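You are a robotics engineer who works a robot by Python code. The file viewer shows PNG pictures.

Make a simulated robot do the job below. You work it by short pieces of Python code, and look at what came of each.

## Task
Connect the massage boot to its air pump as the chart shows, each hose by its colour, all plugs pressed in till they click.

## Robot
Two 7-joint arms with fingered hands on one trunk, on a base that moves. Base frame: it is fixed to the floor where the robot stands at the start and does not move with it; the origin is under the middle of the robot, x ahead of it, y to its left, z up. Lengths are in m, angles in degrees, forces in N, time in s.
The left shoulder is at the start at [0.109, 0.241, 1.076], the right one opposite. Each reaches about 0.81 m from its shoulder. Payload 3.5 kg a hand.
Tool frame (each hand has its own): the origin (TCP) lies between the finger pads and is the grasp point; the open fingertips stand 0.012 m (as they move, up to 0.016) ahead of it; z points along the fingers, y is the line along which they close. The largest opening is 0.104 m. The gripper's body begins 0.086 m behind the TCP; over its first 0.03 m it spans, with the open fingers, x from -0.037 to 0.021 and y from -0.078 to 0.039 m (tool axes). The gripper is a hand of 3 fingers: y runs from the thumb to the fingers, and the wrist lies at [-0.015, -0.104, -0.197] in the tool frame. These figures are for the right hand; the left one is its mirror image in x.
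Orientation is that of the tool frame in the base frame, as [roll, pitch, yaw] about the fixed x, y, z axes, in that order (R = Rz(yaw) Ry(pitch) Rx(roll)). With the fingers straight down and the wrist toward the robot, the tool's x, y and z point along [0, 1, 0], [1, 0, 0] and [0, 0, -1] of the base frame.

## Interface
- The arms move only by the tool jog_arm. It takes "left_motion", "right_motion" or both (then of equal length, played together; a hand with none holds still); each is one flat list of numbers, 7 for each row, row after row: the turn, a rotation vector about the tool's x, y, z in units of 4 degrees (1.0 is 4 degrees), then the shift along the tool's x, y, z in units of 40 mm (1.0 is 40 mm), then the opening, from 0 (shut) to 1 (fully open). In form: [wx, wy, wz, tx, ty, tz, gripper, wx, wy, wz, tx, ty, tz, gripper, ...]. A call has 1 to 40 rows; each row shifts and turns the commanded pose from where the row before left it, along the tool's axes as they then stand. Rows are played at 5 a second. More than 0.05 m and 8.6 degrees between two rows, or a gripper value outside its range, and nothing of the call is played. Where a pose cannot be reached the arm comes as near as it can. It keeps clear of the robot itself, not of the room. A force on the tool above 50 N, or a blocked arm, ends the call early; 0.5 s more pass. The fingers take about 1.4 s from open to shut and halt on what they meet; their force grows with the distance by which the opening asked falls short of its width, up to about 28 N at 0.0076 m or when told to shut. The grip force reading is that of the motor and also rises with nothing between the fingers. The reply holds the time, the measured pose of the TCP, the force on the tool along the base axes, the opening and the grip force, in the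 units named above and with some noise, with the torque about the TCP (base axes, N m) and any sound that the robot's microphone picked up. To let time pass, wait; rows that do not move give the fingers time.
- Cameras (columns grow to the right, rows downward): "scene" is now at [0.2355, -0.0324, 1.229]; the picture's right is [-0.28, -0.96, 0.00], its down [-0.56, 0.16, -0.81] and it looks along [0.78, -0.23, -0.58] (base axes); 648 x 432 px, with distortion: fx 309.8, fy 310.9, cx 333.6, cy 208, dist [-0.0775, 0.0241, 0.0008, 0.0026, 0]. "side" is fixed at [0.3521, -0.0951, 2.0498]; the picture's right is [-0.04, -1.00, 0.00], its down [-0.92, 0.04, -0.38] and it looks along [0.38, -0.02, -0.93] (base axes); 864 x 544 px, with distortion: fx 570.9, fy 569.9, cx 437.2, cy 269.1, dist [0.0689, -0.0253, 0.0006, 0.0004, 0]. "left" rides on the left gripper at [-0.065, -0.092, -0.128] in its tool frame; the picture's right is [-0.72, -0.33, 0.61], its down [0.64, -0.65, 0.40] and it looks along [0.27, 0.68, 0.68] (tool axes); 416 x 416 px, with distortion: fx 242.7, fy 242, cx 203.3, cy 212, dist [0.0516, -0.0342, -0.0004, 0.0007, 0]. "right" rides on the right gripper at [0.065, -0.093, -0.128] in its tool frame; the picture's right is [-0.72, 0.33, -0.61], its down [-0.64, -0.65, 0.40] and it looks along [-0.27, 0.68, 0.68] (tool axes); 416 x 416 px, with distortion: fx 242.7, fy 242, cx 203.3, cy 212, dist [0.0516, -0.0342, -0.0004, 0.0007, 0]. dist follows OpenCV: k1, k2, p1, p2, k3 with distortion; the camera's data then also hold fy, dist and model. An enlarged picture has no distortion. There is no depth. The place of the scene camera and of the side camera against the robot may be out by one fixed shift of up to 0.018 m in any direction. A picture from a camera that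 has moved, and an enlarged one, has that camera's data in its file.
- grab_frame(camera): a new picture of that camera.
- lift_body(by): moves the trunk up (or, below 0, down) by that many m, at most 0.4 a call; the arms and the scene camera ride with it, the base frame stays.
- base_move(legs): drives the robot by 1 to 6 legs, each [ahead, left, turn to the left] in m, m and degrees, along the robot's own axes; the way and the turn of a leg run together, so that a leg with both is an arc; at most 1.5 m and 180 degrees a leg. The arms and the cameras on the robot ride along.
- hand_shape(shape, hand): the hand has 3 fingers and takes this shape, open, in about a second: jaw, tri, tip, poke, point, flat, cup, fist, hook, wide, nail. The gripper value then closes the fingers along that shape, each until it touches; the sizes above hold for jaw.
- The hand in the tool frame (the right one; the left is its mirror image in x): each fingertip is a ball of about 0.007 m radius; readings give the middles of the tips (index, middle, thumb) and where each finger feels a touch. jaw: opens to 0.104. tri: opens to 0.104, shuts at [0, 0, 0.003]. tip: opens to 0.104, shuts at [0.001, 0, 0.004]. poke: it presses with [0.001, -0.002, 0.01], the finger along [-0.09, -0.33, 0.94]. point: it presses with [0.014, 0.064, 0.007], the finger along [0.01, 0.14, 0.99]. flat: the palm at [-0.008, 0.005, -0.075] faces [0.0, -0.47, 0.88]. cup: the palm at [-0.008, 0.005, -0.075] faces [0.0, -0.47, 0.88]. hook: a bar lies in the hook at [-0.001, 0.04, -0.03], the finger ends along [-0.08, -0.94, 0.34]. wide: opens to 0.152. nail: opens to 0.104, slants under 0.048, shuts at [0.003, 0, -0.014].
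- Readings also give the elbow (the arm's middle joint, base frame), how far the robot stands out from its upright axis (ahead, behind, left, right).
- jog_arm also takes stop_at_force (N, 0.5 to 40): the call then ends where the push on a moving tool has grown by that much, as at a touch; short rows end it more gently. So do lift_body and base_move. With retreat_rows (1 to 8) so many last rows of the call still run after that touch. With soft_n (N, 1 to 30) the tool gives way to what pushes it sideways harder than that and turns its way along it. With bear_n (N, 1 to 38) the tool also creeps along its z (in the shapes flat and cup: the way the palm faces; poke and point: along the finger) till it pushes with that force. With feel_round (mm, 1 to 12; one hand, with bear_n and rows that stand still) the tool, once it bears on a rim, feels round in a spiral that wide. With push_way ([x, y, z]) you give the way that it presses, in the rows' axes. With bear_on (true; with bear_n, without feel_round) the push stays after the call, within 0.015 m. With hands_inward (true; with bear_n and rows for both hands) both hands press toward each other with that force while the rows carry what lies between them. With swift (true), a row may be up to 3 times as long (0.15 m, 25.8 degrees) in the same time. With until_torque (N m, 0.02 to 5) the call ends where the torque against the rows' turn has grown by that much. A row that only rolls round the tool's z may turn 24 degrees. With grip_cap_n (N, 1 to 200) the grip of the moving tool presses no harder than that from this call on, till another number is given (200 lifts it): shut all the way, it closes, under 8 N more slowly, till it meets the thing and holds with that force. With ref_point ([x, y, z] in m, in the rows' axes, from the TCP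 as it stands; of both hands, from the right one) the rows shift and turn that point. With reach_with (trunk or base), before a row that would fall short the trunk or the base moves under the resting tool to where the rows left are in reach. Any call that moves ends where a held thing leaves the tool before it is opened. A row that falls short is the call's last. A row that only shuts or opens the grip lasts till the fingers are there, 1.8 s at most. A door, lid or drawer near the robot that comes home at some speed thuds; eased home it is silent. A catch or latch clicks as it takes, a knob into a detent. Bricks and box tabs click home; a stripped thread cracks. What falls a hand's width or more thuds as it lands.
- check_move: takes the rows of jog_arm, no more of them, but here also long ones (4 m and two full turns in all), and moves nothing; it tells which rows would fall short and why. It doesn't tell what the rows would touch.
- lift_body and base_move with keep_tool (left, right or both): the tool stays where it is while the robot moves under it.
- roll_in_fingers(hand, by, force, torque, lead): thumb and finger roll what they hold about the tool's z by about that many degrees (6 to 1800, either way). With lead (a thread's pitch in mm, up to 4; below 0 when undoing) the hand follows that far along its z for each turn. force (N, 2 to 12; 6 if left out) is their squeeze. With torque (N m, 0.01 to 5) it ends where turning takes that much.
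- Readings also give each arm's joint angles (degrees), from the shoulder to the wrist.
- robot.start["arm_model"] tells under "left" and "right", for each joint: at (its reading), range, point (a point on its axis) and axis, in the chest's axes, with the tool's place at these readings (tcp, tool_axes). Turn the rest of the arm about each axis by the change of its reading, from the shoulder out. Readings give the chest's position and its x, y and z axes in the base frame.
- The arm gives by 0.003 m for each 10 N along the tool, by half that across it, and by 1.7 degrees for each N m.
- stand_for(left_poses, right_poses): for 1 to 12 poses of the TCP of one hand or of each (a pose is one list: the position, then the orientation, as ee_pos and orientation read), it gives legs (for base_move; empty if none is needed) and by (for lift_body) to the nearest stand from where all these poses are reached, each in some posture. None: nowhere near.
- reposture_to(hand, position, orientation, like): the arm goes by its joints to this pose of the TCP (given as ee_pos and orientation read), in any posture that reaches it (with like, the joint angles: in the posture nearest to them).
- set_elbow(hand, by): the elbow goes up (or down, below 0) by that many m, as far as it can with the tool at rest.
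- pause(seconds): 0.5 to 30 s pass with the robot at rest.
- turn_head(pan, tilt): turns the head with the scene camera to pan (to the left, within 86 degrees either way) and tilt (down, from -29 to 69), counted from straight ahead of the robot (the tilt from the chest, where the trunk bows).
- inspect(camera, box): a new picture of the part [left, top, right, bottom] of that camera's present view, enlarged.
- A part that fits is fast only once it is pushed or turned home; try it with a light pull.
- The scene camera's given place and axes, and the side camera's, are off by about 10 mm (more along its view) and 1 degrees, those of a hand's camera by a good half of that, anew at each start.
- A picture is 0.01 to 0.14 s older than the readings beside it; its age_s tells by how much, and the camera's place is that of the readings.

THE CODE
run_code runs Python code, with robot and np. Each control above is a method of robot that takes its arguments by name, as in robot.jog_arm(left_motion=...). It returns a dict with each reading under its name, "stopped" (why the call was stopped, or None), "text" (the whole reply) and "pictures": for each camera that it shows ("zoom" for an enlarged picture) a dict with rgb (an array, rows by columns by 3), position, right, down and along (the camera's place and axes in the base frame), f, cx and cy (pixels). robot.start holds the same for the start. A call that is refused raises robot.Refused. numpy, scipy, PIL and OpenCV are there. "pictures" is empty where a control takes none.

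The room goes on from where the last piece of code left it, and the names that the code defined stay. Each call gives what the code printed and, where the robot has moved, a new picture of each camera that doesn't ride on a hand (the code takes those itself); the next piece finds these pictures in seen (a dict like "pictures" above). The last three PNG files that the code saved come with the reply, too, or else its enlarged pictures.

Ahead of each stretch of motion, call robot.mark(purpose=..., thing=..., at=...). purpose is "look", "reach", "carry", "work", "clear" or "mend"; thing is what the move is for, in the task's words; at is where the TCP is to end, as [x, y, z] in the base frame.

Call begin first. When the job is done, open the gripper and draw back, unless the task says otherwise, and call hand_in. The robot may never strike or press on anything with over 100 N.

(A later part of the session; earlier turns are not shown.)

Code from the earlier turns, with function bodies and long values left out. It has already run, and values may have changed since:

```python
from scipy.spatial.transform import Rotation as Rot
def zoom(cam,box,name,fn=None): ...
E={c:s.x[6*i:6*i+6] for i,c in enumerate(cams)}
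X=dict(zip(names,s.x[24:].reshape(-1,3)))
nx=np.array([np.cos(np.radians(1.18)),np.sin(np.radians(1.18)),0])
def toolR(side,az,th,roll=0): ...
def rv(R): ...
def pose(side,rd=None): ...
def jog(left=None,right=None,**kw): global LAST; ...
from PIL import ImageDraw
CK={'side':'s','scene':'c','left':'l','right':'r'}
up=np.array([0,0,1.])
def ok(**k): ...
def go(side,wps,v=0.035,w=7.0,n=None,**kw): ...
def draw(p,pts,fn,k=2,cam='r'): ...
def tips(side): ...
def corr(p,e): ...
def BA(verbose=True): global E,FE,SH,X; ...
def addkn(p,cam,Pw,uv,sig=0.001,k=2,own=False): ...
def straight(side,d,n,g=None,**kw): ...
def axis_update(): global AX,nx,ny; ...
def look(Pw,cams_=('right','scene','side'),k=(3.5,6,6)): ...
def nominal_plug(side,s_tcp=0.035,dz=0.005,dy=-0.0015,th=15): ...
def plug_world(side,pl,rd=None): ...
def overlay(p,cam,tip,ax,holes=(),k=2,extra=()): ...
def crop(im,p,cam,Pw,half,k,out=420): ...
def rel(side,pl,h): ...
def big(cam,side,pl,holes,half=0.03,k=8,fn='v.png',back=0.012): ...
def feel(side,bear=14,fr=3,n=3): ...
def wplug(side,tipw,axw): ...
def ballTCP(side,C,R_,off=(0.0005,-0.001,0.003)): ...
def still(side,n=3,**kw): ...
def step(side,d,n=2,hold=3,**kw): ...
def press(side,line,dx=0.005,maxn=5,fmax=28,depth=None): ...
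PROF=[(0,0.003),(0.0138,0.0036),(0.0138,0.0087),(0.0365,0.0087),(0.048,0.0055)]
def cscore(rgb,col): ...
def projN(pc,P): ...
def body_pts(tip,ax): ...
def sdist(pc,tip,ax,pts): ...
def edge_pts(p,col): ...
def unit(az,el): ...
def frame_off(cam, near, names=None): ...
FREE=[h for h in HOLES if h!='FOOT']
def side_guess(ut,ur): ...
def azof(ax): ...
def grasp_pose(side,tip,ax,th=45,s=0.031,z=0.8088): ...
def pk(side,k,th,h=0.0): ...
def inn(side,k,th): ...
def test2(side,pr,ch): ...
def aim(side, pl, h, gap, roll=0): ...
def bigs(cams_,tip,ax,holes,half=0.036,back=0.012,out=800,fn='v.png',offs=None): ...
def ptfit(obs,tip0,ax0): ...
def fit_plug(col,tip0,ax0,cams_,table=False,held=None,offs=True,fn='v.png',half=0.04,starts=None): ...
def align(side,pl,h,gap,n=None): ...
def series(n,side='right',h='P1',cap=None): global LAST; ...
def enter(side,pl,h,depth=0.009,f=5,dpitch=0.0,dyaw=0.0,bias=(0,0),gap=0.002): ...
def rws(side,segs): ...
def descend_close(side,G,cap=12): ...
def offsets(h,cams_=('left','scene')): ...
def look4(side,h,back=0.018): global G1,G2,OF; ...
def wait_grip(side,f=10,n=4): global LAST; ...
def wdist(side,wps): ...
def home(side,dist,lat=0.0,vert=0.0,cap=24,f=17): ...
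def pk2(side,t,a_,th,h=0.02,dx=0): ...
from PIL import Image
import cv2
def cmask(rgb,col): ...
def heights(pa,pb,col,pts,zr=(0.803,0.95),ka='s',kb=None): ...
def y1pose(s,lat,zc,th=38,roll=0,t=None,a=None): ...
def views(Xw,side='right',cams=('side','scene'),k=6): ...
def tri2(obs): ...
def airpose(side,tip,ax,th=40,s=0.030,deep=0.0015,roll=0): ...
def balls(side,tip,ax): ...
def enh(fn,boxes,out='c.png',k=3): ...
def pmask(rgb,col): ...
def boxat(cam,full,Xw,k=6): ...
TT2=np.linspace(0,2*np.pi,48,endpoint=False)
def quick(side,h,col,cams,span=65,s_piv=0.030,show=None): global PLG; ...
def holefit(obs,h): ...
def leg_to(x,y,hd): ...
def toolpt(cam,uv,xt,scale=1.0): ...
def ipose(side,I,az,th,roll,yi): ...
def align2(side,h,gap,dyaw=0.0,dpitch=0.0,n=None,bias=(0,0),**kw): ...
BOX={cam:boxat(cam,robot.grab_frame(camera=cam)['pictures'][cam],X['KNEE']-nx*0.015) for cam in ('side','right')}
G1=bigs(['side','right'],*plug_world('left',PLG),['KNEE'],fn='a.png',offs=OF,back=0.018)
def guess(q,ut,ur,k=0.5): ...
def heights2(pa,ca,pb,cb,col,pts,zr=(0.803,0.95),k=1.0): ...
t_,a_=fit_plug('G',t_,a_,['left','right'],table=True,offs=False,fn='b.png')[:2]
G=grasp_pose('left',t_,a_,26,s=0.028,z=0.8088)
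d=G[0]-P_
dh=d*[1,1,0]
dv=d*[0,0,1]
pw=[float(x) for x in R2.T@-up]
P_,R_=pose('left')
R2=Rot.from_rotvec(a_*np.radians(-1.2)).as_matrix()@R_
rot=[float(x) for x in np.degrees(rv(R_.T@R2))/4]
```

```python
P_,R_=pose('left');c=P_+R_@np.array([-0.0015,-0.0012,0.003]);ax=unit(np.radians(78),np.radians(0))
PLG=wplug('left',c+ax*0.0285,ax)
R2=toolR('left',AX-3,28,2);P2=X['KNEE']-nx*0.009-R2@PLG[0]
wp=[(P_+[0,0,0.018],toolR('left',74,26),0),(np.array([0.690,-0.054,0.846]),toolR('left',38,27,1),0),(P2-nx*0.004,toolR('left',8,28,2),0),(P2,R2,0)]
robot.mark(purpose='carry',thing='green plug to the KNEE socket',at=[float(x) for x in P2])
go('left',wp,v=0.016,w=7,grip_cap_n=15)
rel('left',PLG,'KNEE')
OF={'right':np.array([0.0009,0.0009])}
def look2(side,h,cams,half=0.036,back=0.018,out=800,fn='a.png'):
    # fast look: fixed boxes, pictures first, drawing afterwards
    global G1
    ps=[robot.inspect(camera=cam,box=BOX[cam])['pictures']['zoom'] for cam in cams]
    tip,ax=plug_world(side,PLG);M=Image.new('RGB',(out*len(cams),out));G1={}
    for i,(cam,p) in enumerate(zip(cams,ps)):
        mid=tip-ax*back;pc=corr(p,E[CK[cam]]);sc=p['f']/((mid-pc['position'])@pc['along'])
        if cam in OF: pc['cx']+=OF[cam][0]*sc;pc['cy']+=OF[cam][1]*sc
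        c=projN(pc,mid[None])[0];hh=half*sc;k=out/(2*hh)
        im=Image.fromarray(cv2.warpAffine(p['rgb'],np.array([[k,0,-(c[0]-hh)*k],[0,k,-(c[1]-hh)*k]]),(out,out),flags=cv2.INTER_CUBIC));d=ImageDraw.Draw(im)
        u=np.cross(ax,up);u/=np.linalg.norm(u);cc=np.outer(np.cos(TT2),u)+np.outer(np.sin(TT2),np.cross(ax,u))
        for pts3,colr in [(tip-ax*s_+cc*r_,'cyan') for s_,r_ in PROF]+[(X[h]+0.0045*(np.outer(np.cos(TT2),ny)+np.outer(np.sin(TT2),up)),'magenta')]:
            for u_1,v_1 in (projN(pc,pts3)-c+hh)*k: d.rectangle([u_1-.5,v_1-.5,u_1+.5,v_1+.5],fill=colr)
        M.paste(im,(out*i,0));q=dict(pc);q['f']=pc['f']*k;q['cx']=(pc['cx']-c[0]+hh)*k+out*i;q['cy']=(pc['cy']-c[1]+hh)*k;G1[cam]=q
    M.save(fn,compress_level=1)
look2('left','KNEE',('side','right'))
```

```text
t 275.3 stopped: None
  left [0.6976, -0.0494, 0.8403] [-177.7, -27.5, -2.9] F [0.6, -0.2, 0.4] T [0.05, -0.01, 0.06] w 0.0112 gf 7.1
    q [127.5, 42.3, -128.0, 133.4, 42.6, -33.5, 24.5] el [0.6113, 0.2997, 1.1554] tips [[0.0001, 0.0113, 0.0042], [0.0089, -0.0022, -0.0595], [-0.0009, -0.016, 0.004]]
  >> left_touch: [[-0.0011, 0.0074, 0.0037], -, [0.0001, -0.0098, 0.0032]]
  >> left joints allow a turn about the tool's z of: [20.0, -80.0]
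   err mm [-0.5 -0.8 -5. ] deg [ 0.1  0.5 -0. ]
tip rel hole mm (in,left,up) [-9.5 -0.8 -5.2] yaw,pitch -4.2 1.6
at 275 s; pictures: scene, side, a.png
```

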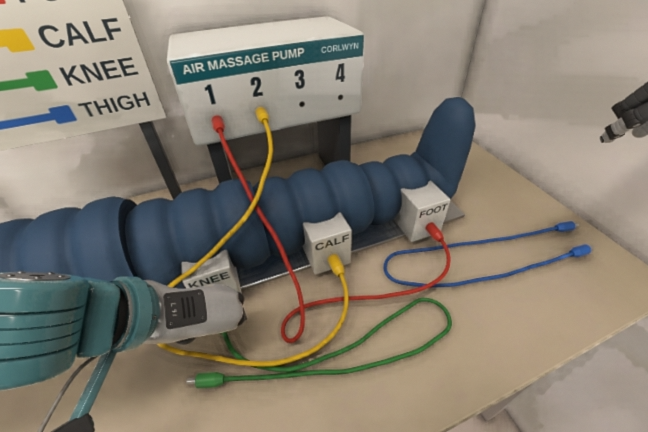

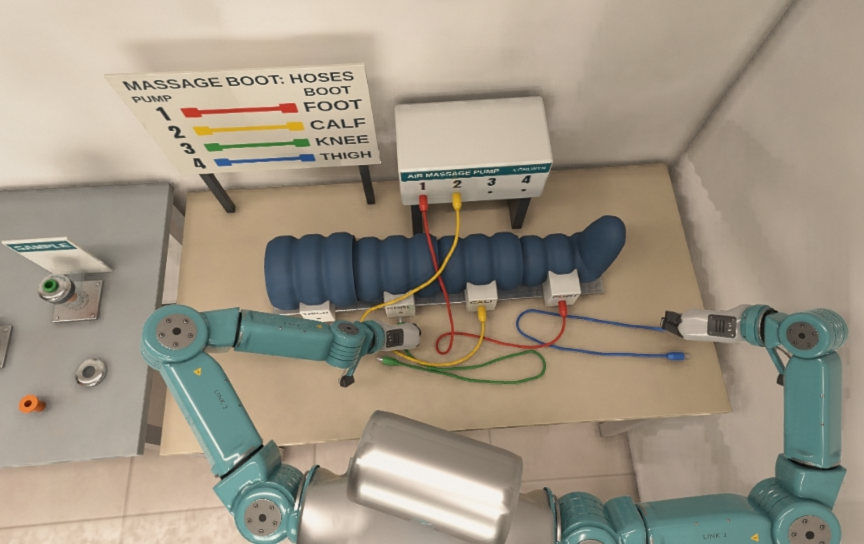

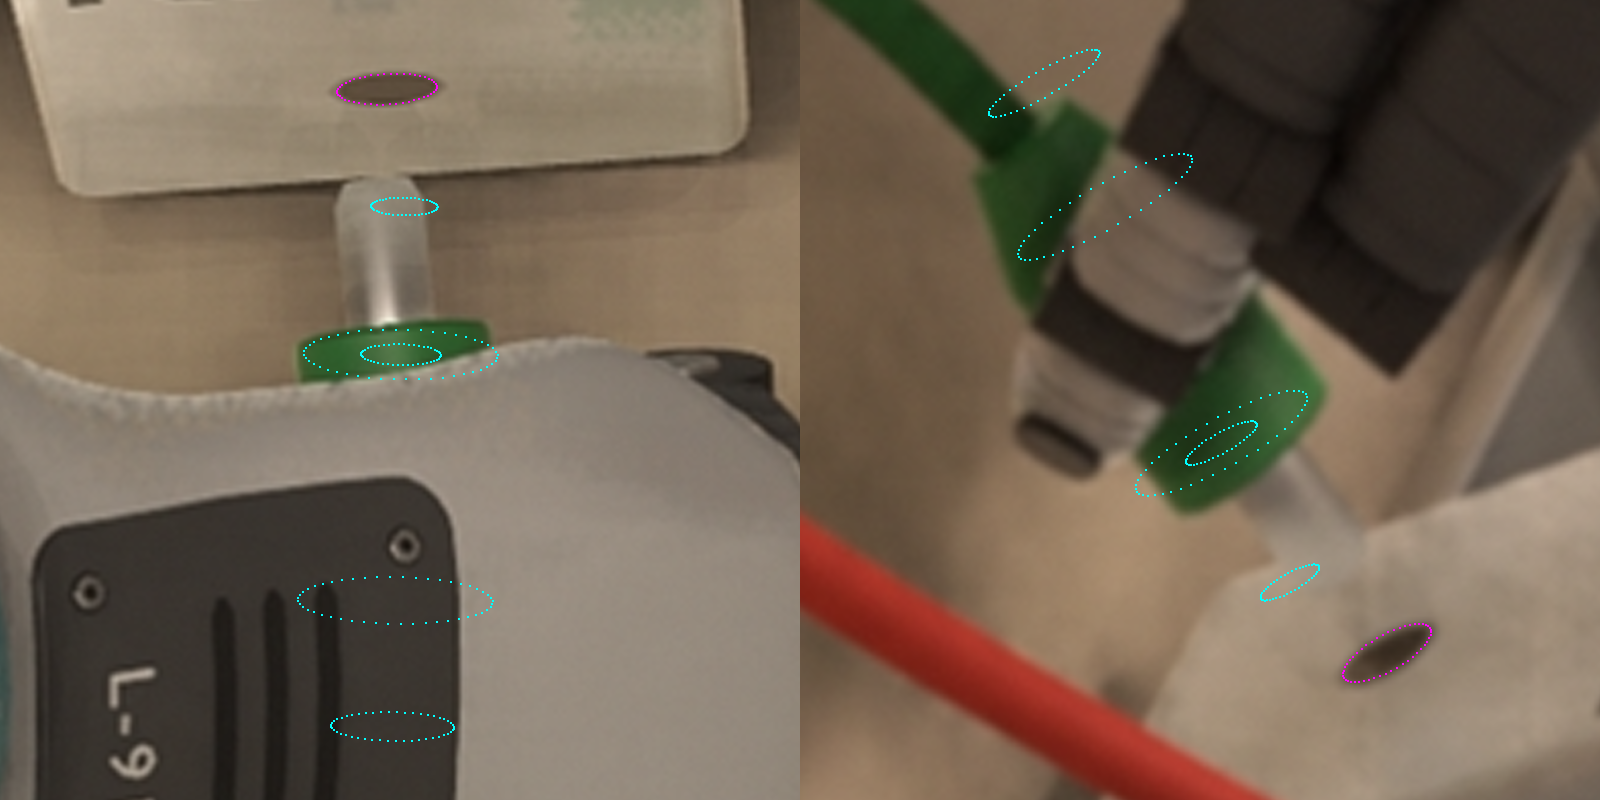

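```python
obs=[(G1['side'],0,(378,181)),(G1['side'],.0138,(393,333)),(G1['right'],0,(1340,568)),(G1['right'],.0138,(1255,452)),(G1['right'],.048,(1022,140))]
t_,a_=ptfit(obs,*plug_world('left',PLG));PLG=wplug('left',t_,a_);d=rel('left',PLG,'KNEE')
robot.mark(purpose='work',thing='green plug into the KNEE socket',at=[float(x) for x in X['KNEE']-nx*0.016])
mv=nx*(-0.0025-d[0])+ny*(0-d[1])+up*(0.0002-d[2])
jog(left=rws('left',[(mv*0.7,1),(mv*0.3,1),(nx*0,1)]));rel('left',PLG,'KNEE');look2('left','KNEE',('side','right'))
```

```text
res mm [-0.3 -0.1  0.3 -0.2  0.1  0.2 -0.3 -0.2 -0.1 -0.2]
tip rel hole mm (in,left,up) [-8.1  1.6 -1.2] yaw,pitch 4.7 8.5
t 276.2 stopped: None
  left [0.7015, -0.0505, 0.8411] [-177.7, -27.5, -2.8] F [-0.2, -0.6, 0.7] T [-0.04, -0.02, 0.03] w 0.0113 gf 6.8
    q [128.0, 41.9, -128.3, 132.3, 43.6, -32.6, 23.8] el [0.6112, 0.2982, 1.1551] tips [[0.0001, 0.0113, 0.0042], [0.0089, -0.0022, -0.0595], [0.0001, -0.0159, 0.0024]]
  >> left_touch: [[-0.0009, 0.0077, 0.0054], -, [0.0001, -0.0105, 0.0041]]
  >> left joints allow a turn about the tool's z of: [20.0, -90.0]
tip rel hole mm (in,left,up) [-4.2  0.4 -0.4] yaw,pitch 4.8 8.5
at 276 s; pictures: scene, side, a.png
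```

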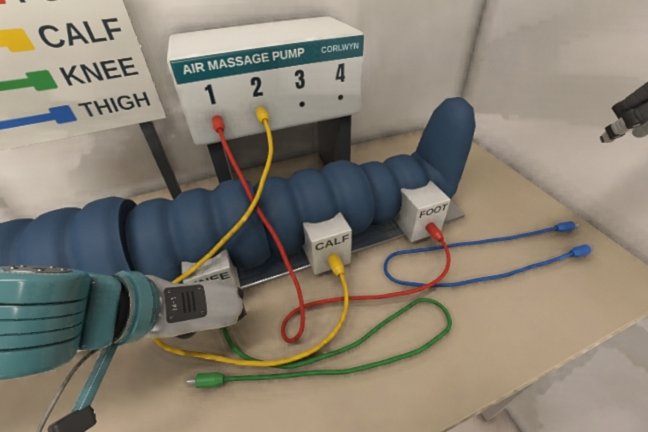

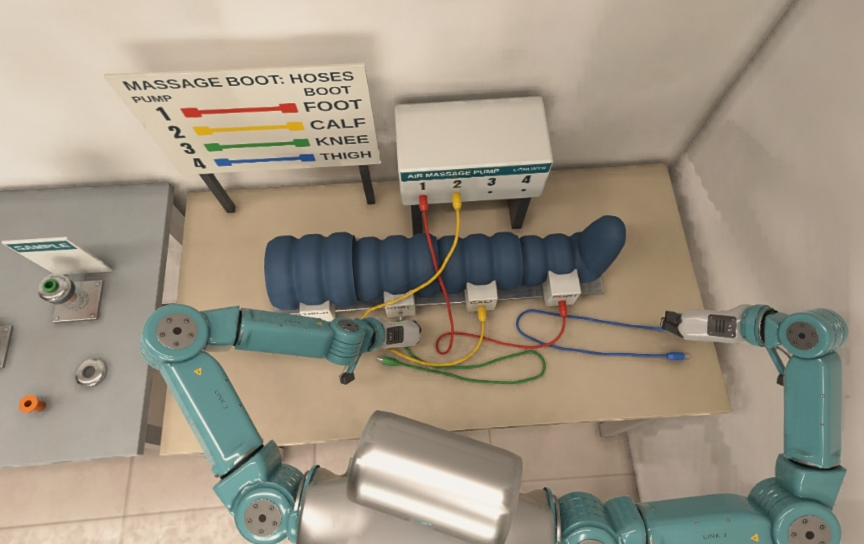

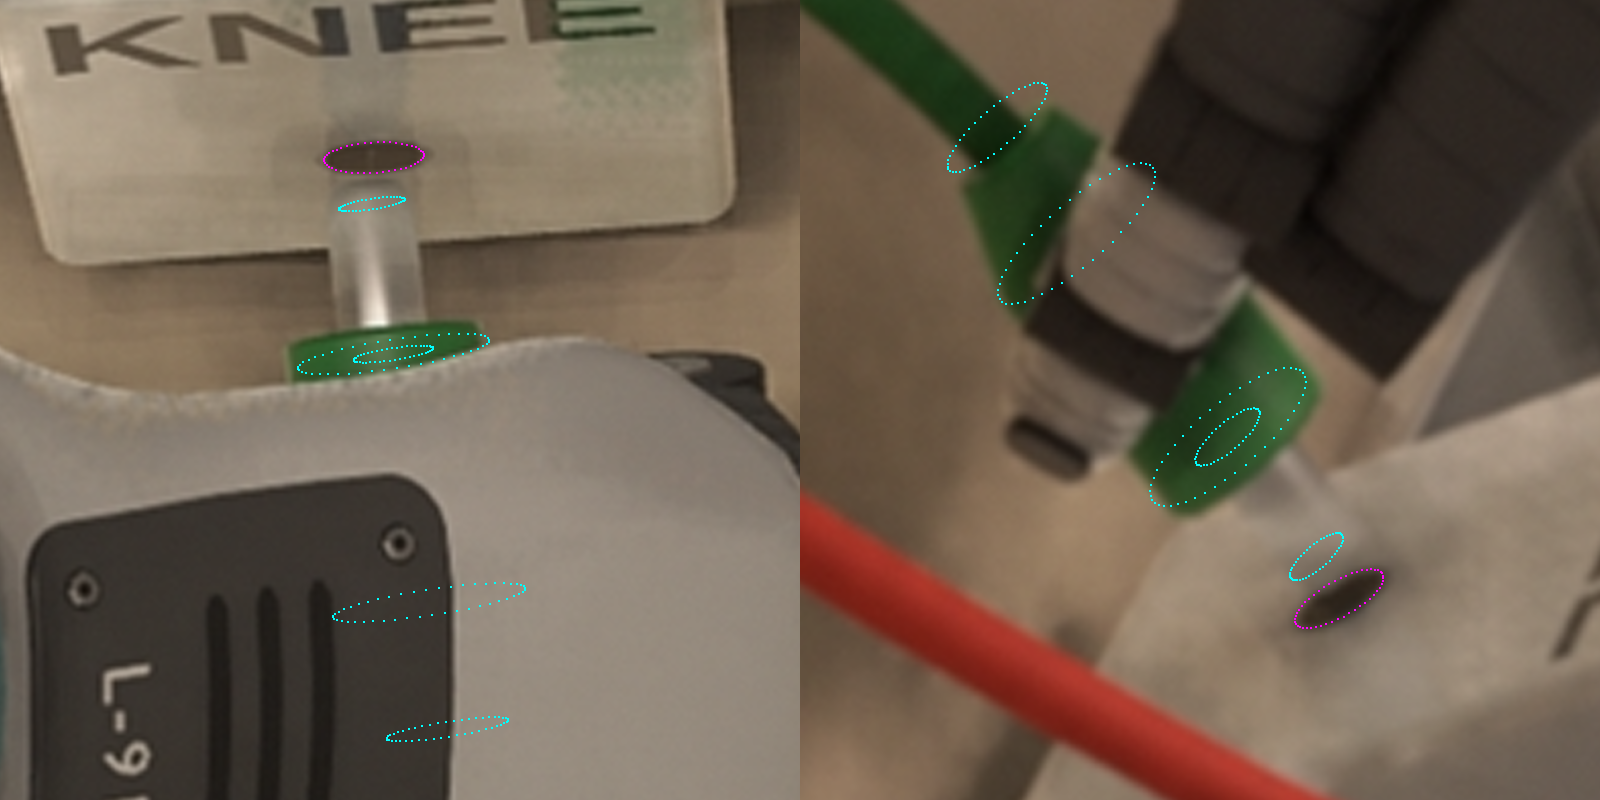

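```python
obs=[(G1['side'],0,(370,186)),(G1['side'],.0138,(384,335)),(G1['right'],0,(1337,569)),(G1['right'],.0138,(1252,455)),(G1['right'],.048,(1010,148))]
t_,a_=ptfit(obs,*plug_world('left',PLG));PLG=wplug('left',t_,a_);d=rel('left',PLG,'KNEE')
jog(left=rws('left',[(nx*0.001-ny*d[1]+up*(0.0002-d[2]),1),(nx*(0.0035-d[0]-0.001),3),(nx*0,2)]),stop_at_force=3.5);rel('left',PLG,'KNEE');look2('left','KNEE',('side','right'))
```

```text
res mm [-0.3 -0.5  0.4 -0.3  0.1 -0.  -0.5 -0.4 -0.  -0.2]
tip rel hole mm (in,left,up) [-2.4  0.7  0.9] yaw,pitch 4.6 10.0
t 280.4 stopped: None
  left [0.7072, -0.0516, 0.84] [-177.7, -27.5, -2.9] F [-1.5, -0.3, -0.8] T [-0.02, 0.0, 0.01] w 0.012 gf 7.1
    q [128.2, 41.4, -128.6, 131.0, 44.6, -31.6, 22.9] el [0.6108, 0.2934, 1.1592] tips [[-0.0007, 0.0126, 0.0037], [0.0089, -0.0022, -0.0595], [-0.001, -0.0146, 0.0032]]
  >> left_mean force: [-1.35, -0.82, -0.92]
  >> left_touch: [[-0.0022, 0.0084, 0.0038], -, [-0.0011, -0.0104, 0.0025]]
  >> right_mean force: [-0.1, -0.17, -0.07]
  >> left joints allow a turn about the tool's z of: [10.0, -90.0]
tip rel hole mm (in,left,up) [ 3.3 -0.6 -0.2] yaw,pitch 4.5 10.0
at 280 s; pictures: scene, side, a.png
```

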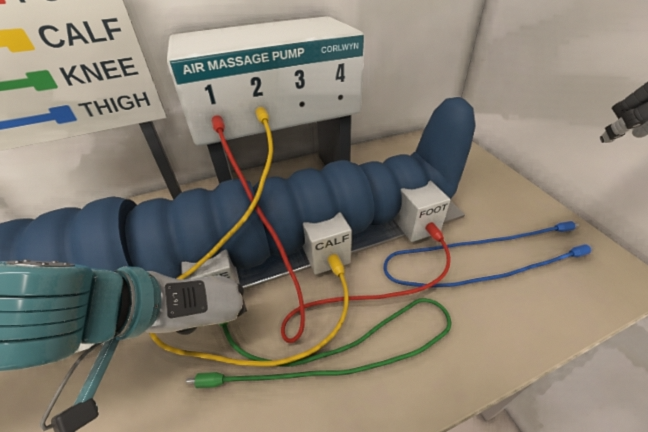

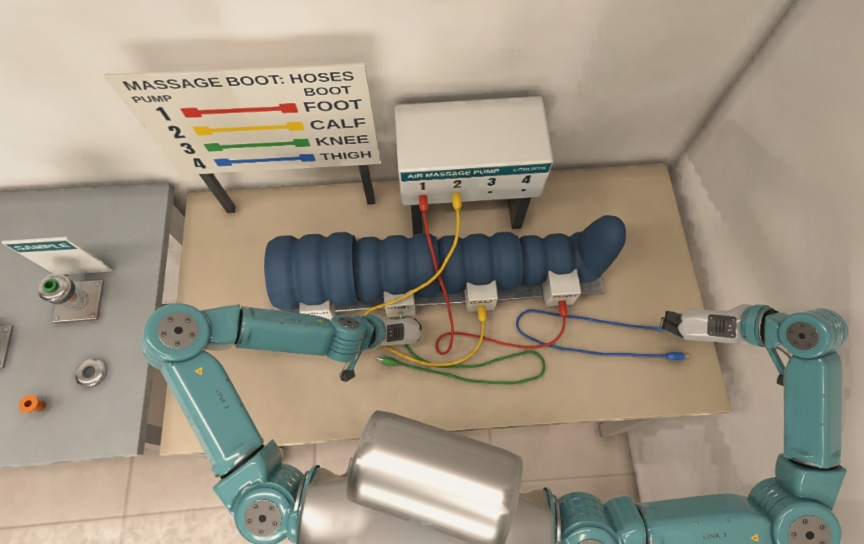

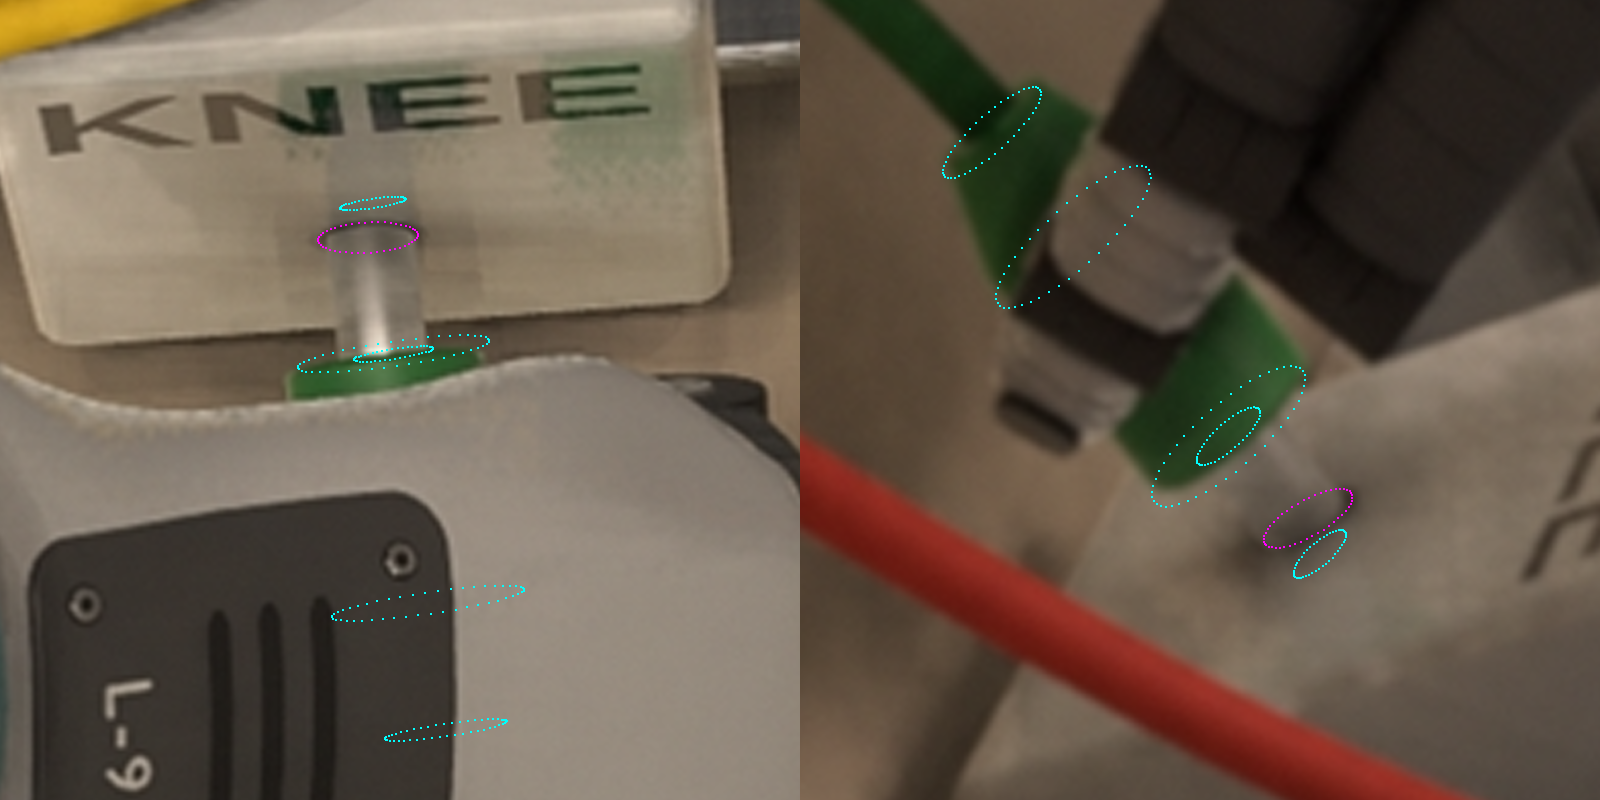

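```python
t_,a_,x_=holefit([(G1['side'],.0138,(385,363)),(G1['right'],.0138,(1238,428)),(G1['right'],.048,(995,125))],'KNEE');PLG=wplug('left',t_,a_)
L_=0.0285-x_[0]
jog(left=rws('left',[(nx*0.001,1),(up*L_*np.sin(np.radians(x_[2]))+ny*L_*np.sin(np.radians(x_[1]))+nx*0.002,4),(nx*0.002,1),(nx*0,2)]),stop_at_force=5)
P_,R_=pose('left');PLG=wplug('left',X['KNEE']+nx*0.006,nx);look2('left','KNEE',('side','right'))
```

```text
res [ 0.1 -0.5 -0.4 -0.2  0.  -0. ] depth 2.8 yaw 5.2 pitch 10.3
t 282.9 stopped: stopped in row 8 (left hand): the force on the tool changed by as much as was asked; the commanded pose now lies on the row's line, as far along as the tool got
  left [0.7112, -0.0495, 0.8459] [-177.8, -27.3, -2.9] F [1.7, -1.5, -1.8] T [0.02, 0.05, -0.03] w 0.0107 gf 14.8
    q [128.8, 42.4, -127.9, 130.7, 47.8, -31.3, 19.7] el [0.6085, 0.3008, 1.1562] tips [[-0.0004, 0.0123, 0.0038], [0.0089, -0.0022, -0.0595], [-0.0016, -0.0143, 0.0031]]
  >> left_mean force: [-3.26, 1.17, -0.74]
  >> left_touch: [[-0.0017, 0.0093, 0.004], -, [-0.0024, -0.0094, 0.0029]]
  >> right_mean force: [0.01, -0.02, 0.11]
  >> left joints allow a turn about the tool's z of: [10.0, -90.0]
  >> stopped in row 8 (left hand): the force on the tool changed by as much as was asked; the commanded pose now lies on the row's line, as far along as the tool got
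at 283 s; pictures: scene, side, a.png
```

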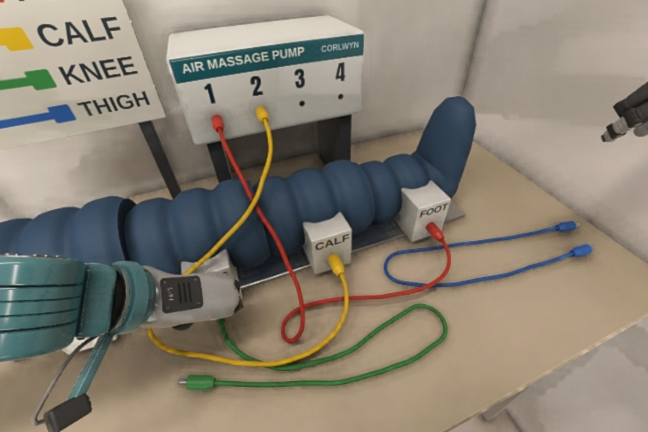

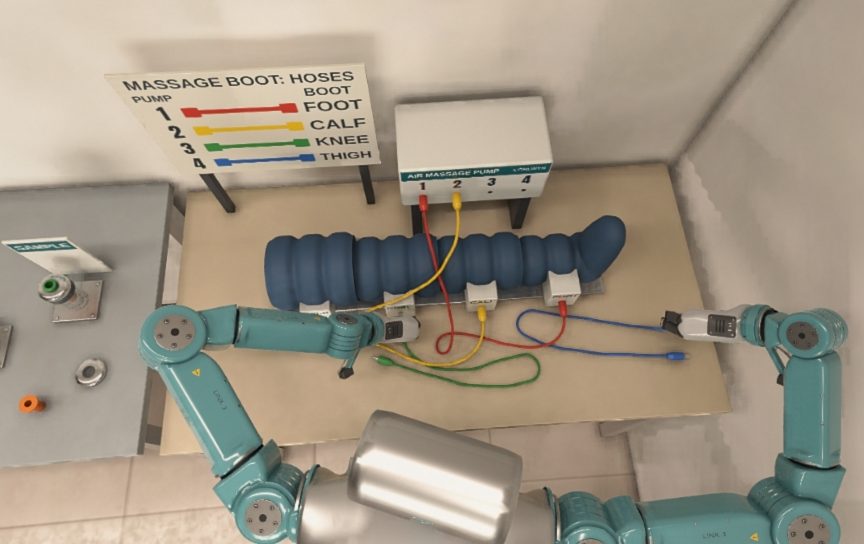

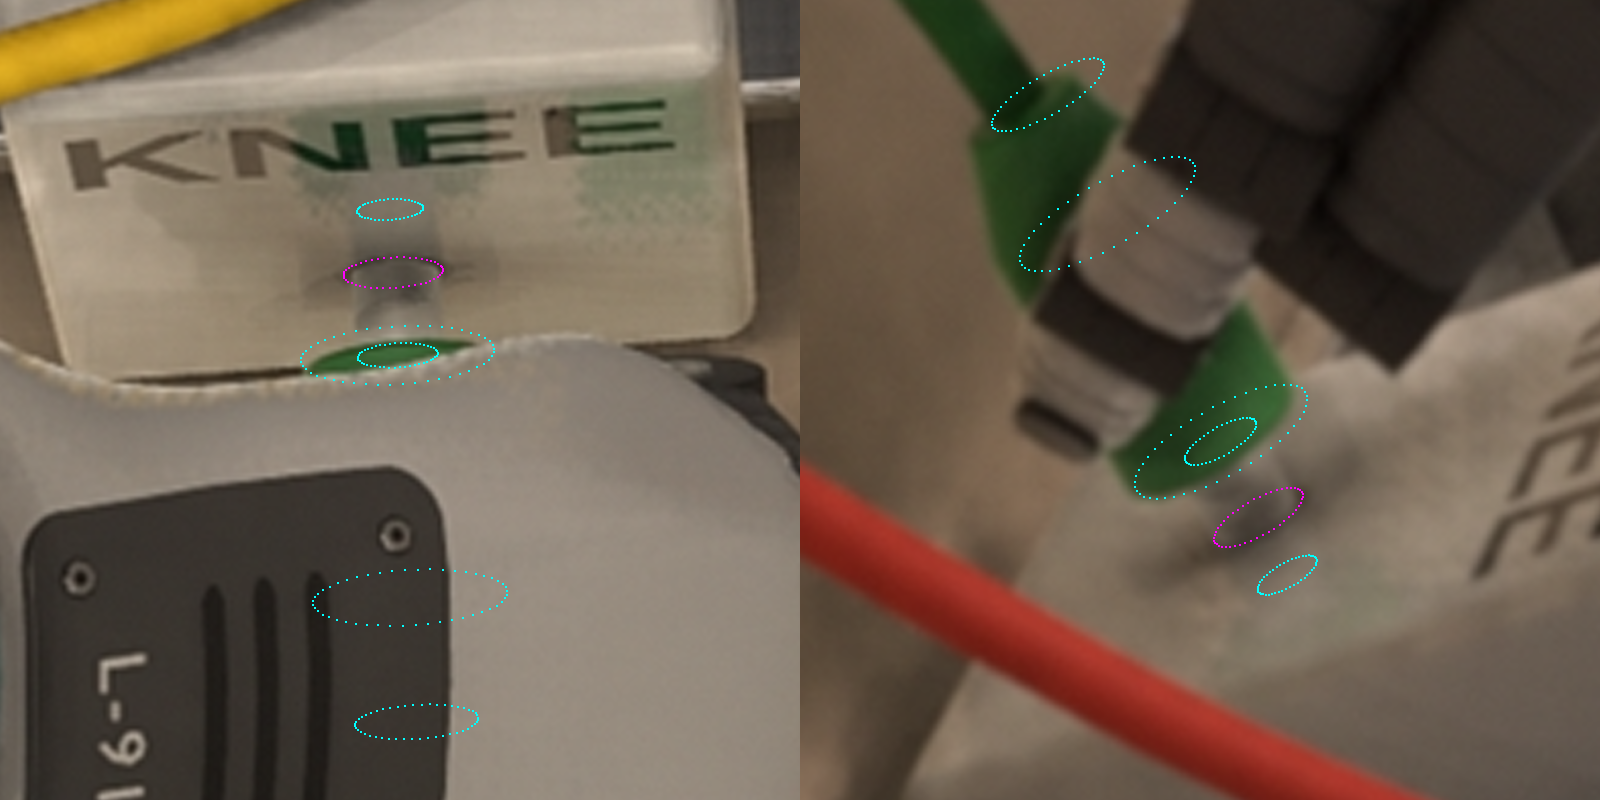

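```python
t_,a_,x_=holefit([(G1['side'],.0138,(396,364)),(G1['right'],.0138,(1212,441)),(G1['right'],.048,(1022,106))],'KNEE');PLG=wplug('left',t_,a_)
L_=0.0285-x_[0];vert=0.6*L_*np.sin(np.radians(x_[2]));print(vert)
r=home('left',0.0138-x_[0]+0.008,lat=0.0004,vert=vert,cap=22,f=20);rel('left',PLG,'KNEE');look2('left','KNEE',('side','right'))
```

```text
res [ 0.3 -0.3  0.2 -0.1 -0.1 -0.2] depth 5.6 yaw 0.9 pitch 3.3
0.0007918039465498988
t 285.7 stopped: None
  left [0.7182, -0.049, 0.8443] [-178.0, -26.8, -3.2] F [-16.4, -1.2, 1.2] T [-0.03, 0.09, -0.02] w 0.01 gf 22.1
    q [127.6, 42.8, -126.9, 128.0, 52.5, -29.7, 14.2] el [0.6125, 0.2989, 1.1532] tips [[-0.001, 0.0116, 0.0039], [0.0089, -0.0022, -0.0595], [-0.0038, -0.0127, 0.0019]]
  >> left_mean force: [-16.23, -1.86, 0.74]
  >> left_touch: [[-0.0011, 0.0091, 0.0038], -, [-0.0032, -0.0091, 0.0027]]
  >> right_mean force: [-0.18, -0.09, -0.39]
  >> left joints allow a turn about the tool's z of: [10.0, -90.0]
tip rel hole mm (in,left,up) [12.6  0.2 -1.5] yaw,pitch 0.5 2.8
at 286 s; pictures: scene, side, a.png
```

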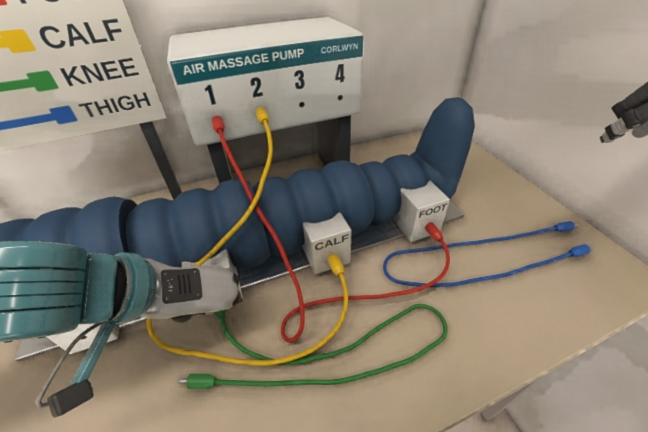

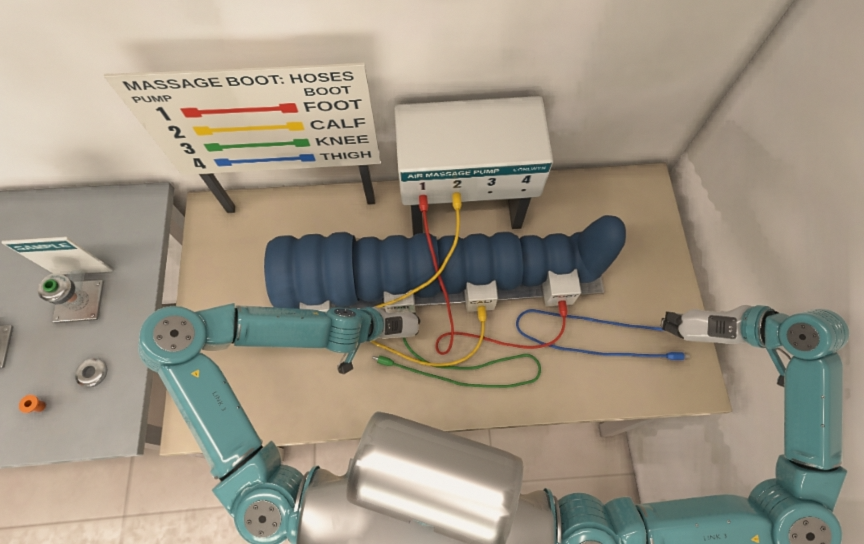

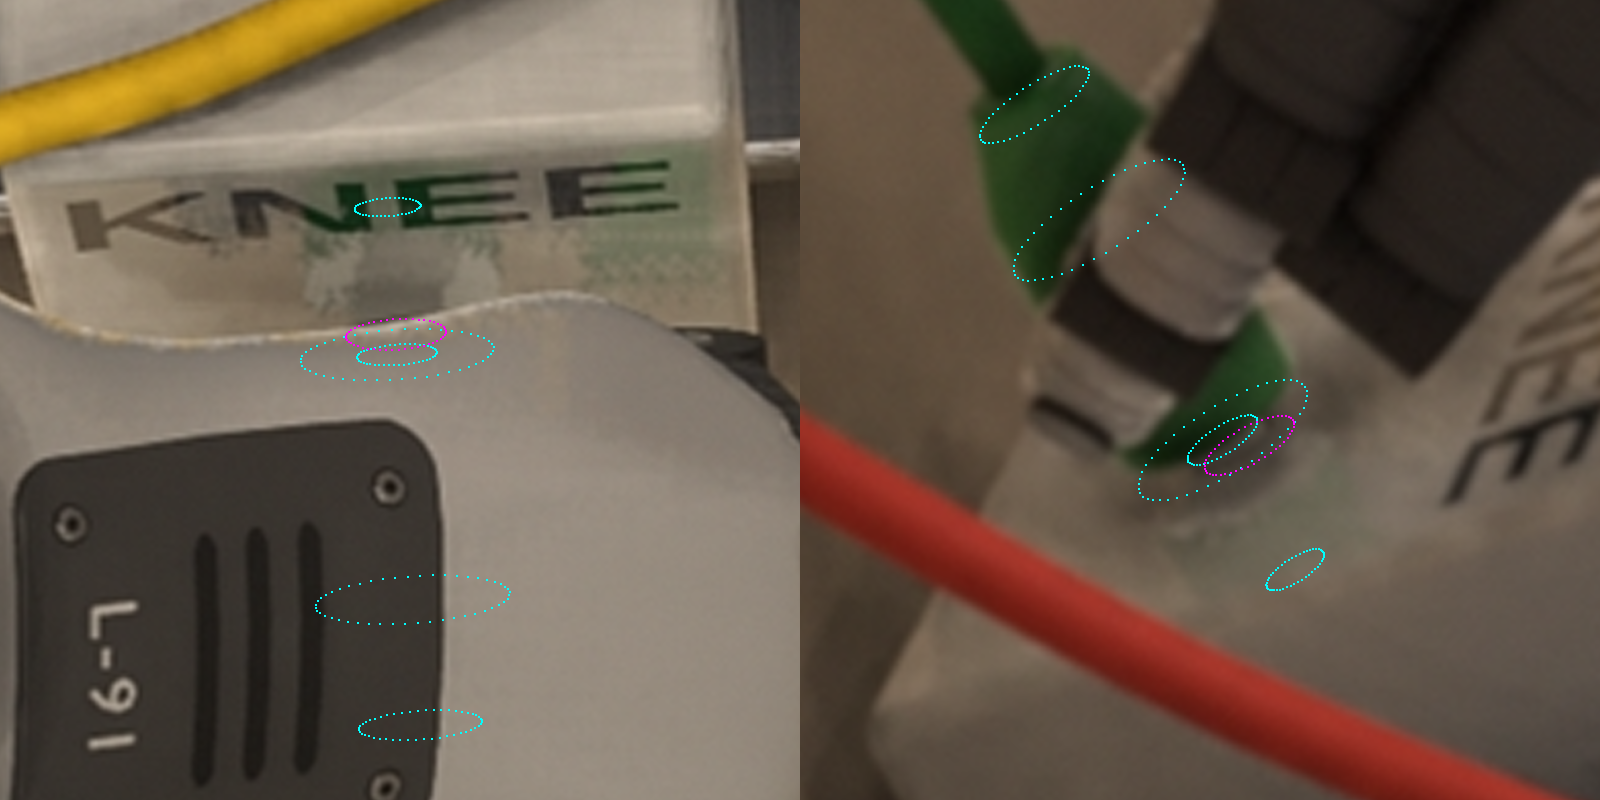

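```python
t_,a_,x_=holefit([(G1['right'],.0138,(1205,415)),(G1['right'],.048,(1025,76))],'KNEE')
r=jog(left=rws('left',[(nx*0.0055+up*0.0005-ny*0.0003,4),(nx*0,2)]),grip_cap_n=26,stop_at_force=10);rel('left',PLG,'KNEE');look2('left','KNEE',('side','right'))
```

```text
res [ 1.7 -1.  -0.2  0.1] depth 9.3 yaw 3.1 pitch 4.0
t 287.1 stopped: None
  left [0.7228, -0.0501, 0.8466] [-178.0, -26.6, -3.1] F [-18.2, -0.4, -1.3] T [0.04, 0.1, -0.08] w 0.01 gf 25.3
    q [128.2, 42.2, -127.4, 126.9, 54.2, -28.9, 13.1] el [0.6108, 0.297, 1.1574] tips [[-0.0018, 0.0108, 0.0035], [0.0089, -0.0022, -0.0595], [-0.005, -0.0139, 0.0016]]
  >> left_mean force: [-18.16, 0.94, -0.29]
  >> left_touch: [[-0.0023, 0.0071, 0.0036], -, [-0.0038, -0.0091, 0.0026]]
  >> right_mean force: [-0.26, -0.27, 0.26]
  >> left joints allow a turn about the tool's z of: [10.0, -90.0]
  >> heard: snap
tip rel hole mm (in,left,up) [17.1 -0.9  0.6] yaw,pitch 0.6 2.6
at 287 s; pictures: scene, side, a.png
```

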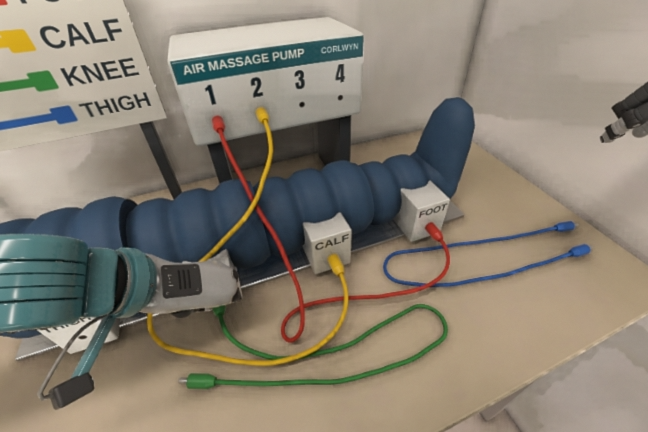

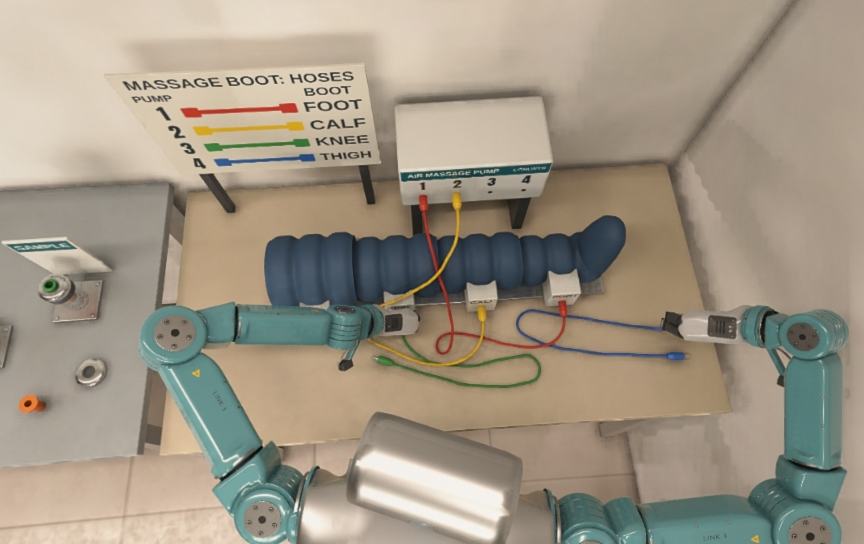

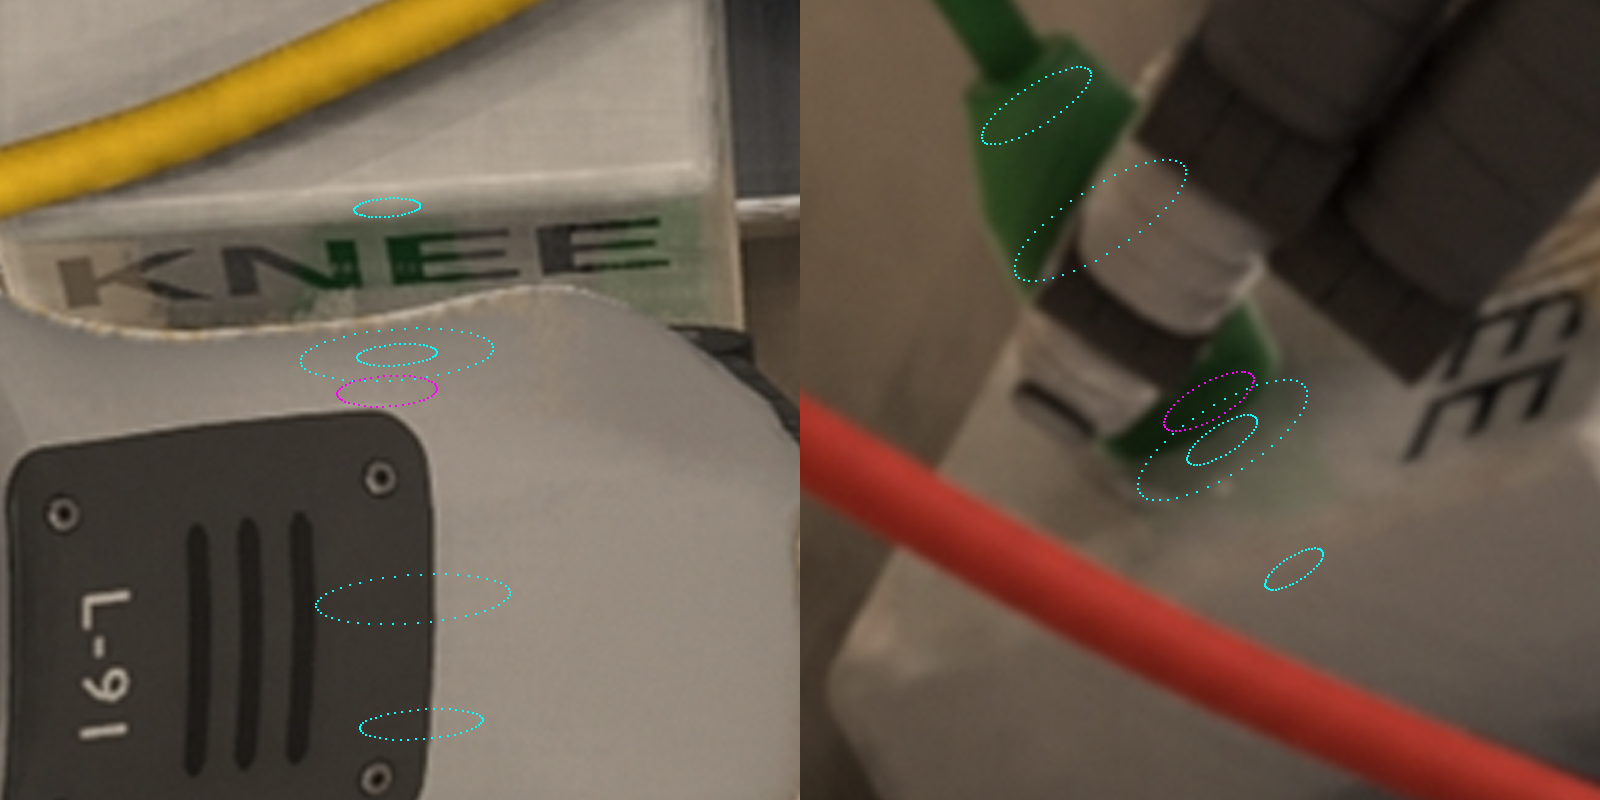

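```python
robot.mark(purpose='work',thing='light pull on the green plug in KNEE',at=[float(x) for x in pose('left')[0]-nx*0.006])
step('left',-nx*0.012,n=3,hold=2);FREE.remove('KNEE')
look2('left','KNEE',('side','right'),fn='c.png')
g=side_guess((374,356),(391,362));print(g)
tG2,aG2=fit_plug('G',*g,['side','scene'],table=True,fn='a.png')[:2]
p=zoom('side',[350,290,560,422],'y1','b.png')
```

```text
t 288.6 stopped: None
  left [0.7217, -0.049, 0.8474] [-177.7, -27.4, -3.0] F [-0.7, -2.0, -1.0] T [0.06, 0.03, 0.01] w 0.0101 gf 12.1
    q [127.1, 43.0, -126.1, 128.4, 51.5, -31.0, 14.9] el [0.6117, 0.2994, 1.155] tips [[-0.0005, 0.0114, 0.0044], [0.0093, -0.0016, -0.0598], [-0.0014, -0.0143, 0.0034]]
  >> left_mean force: [-0.13, -1.62, -1.04]
  >> left_touch: [[-0.001, 0.0077, 0.0038], -, [-0.0015, -0.01, 0.0026]]
  >> right_mean force: [0.05, -0.26, -0.13]
  >> left joints allow a turn about the tool's z of: [10.0, -90.0]
(array([0.6495, 0.0141, 0.8095]), array([0.3829, 0.9238, 0.    ]))
scene frame offset mm [-0.2 -0.2] n 2 spread [0. 0.]
  side inliers 291 / 381 extra offset mm [-0.  0.]
  scene inliers 387 / 489 extra offset mm [-0.  -0.2]
tip [0.6474 0.0176 0.8095] az 69.4 el 0.0 sd mm [0.1 0.1 4. ] deg [ 0.1 10. ]
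at 289 s; pictures: scene, side, c.png, a.png, b.png
```

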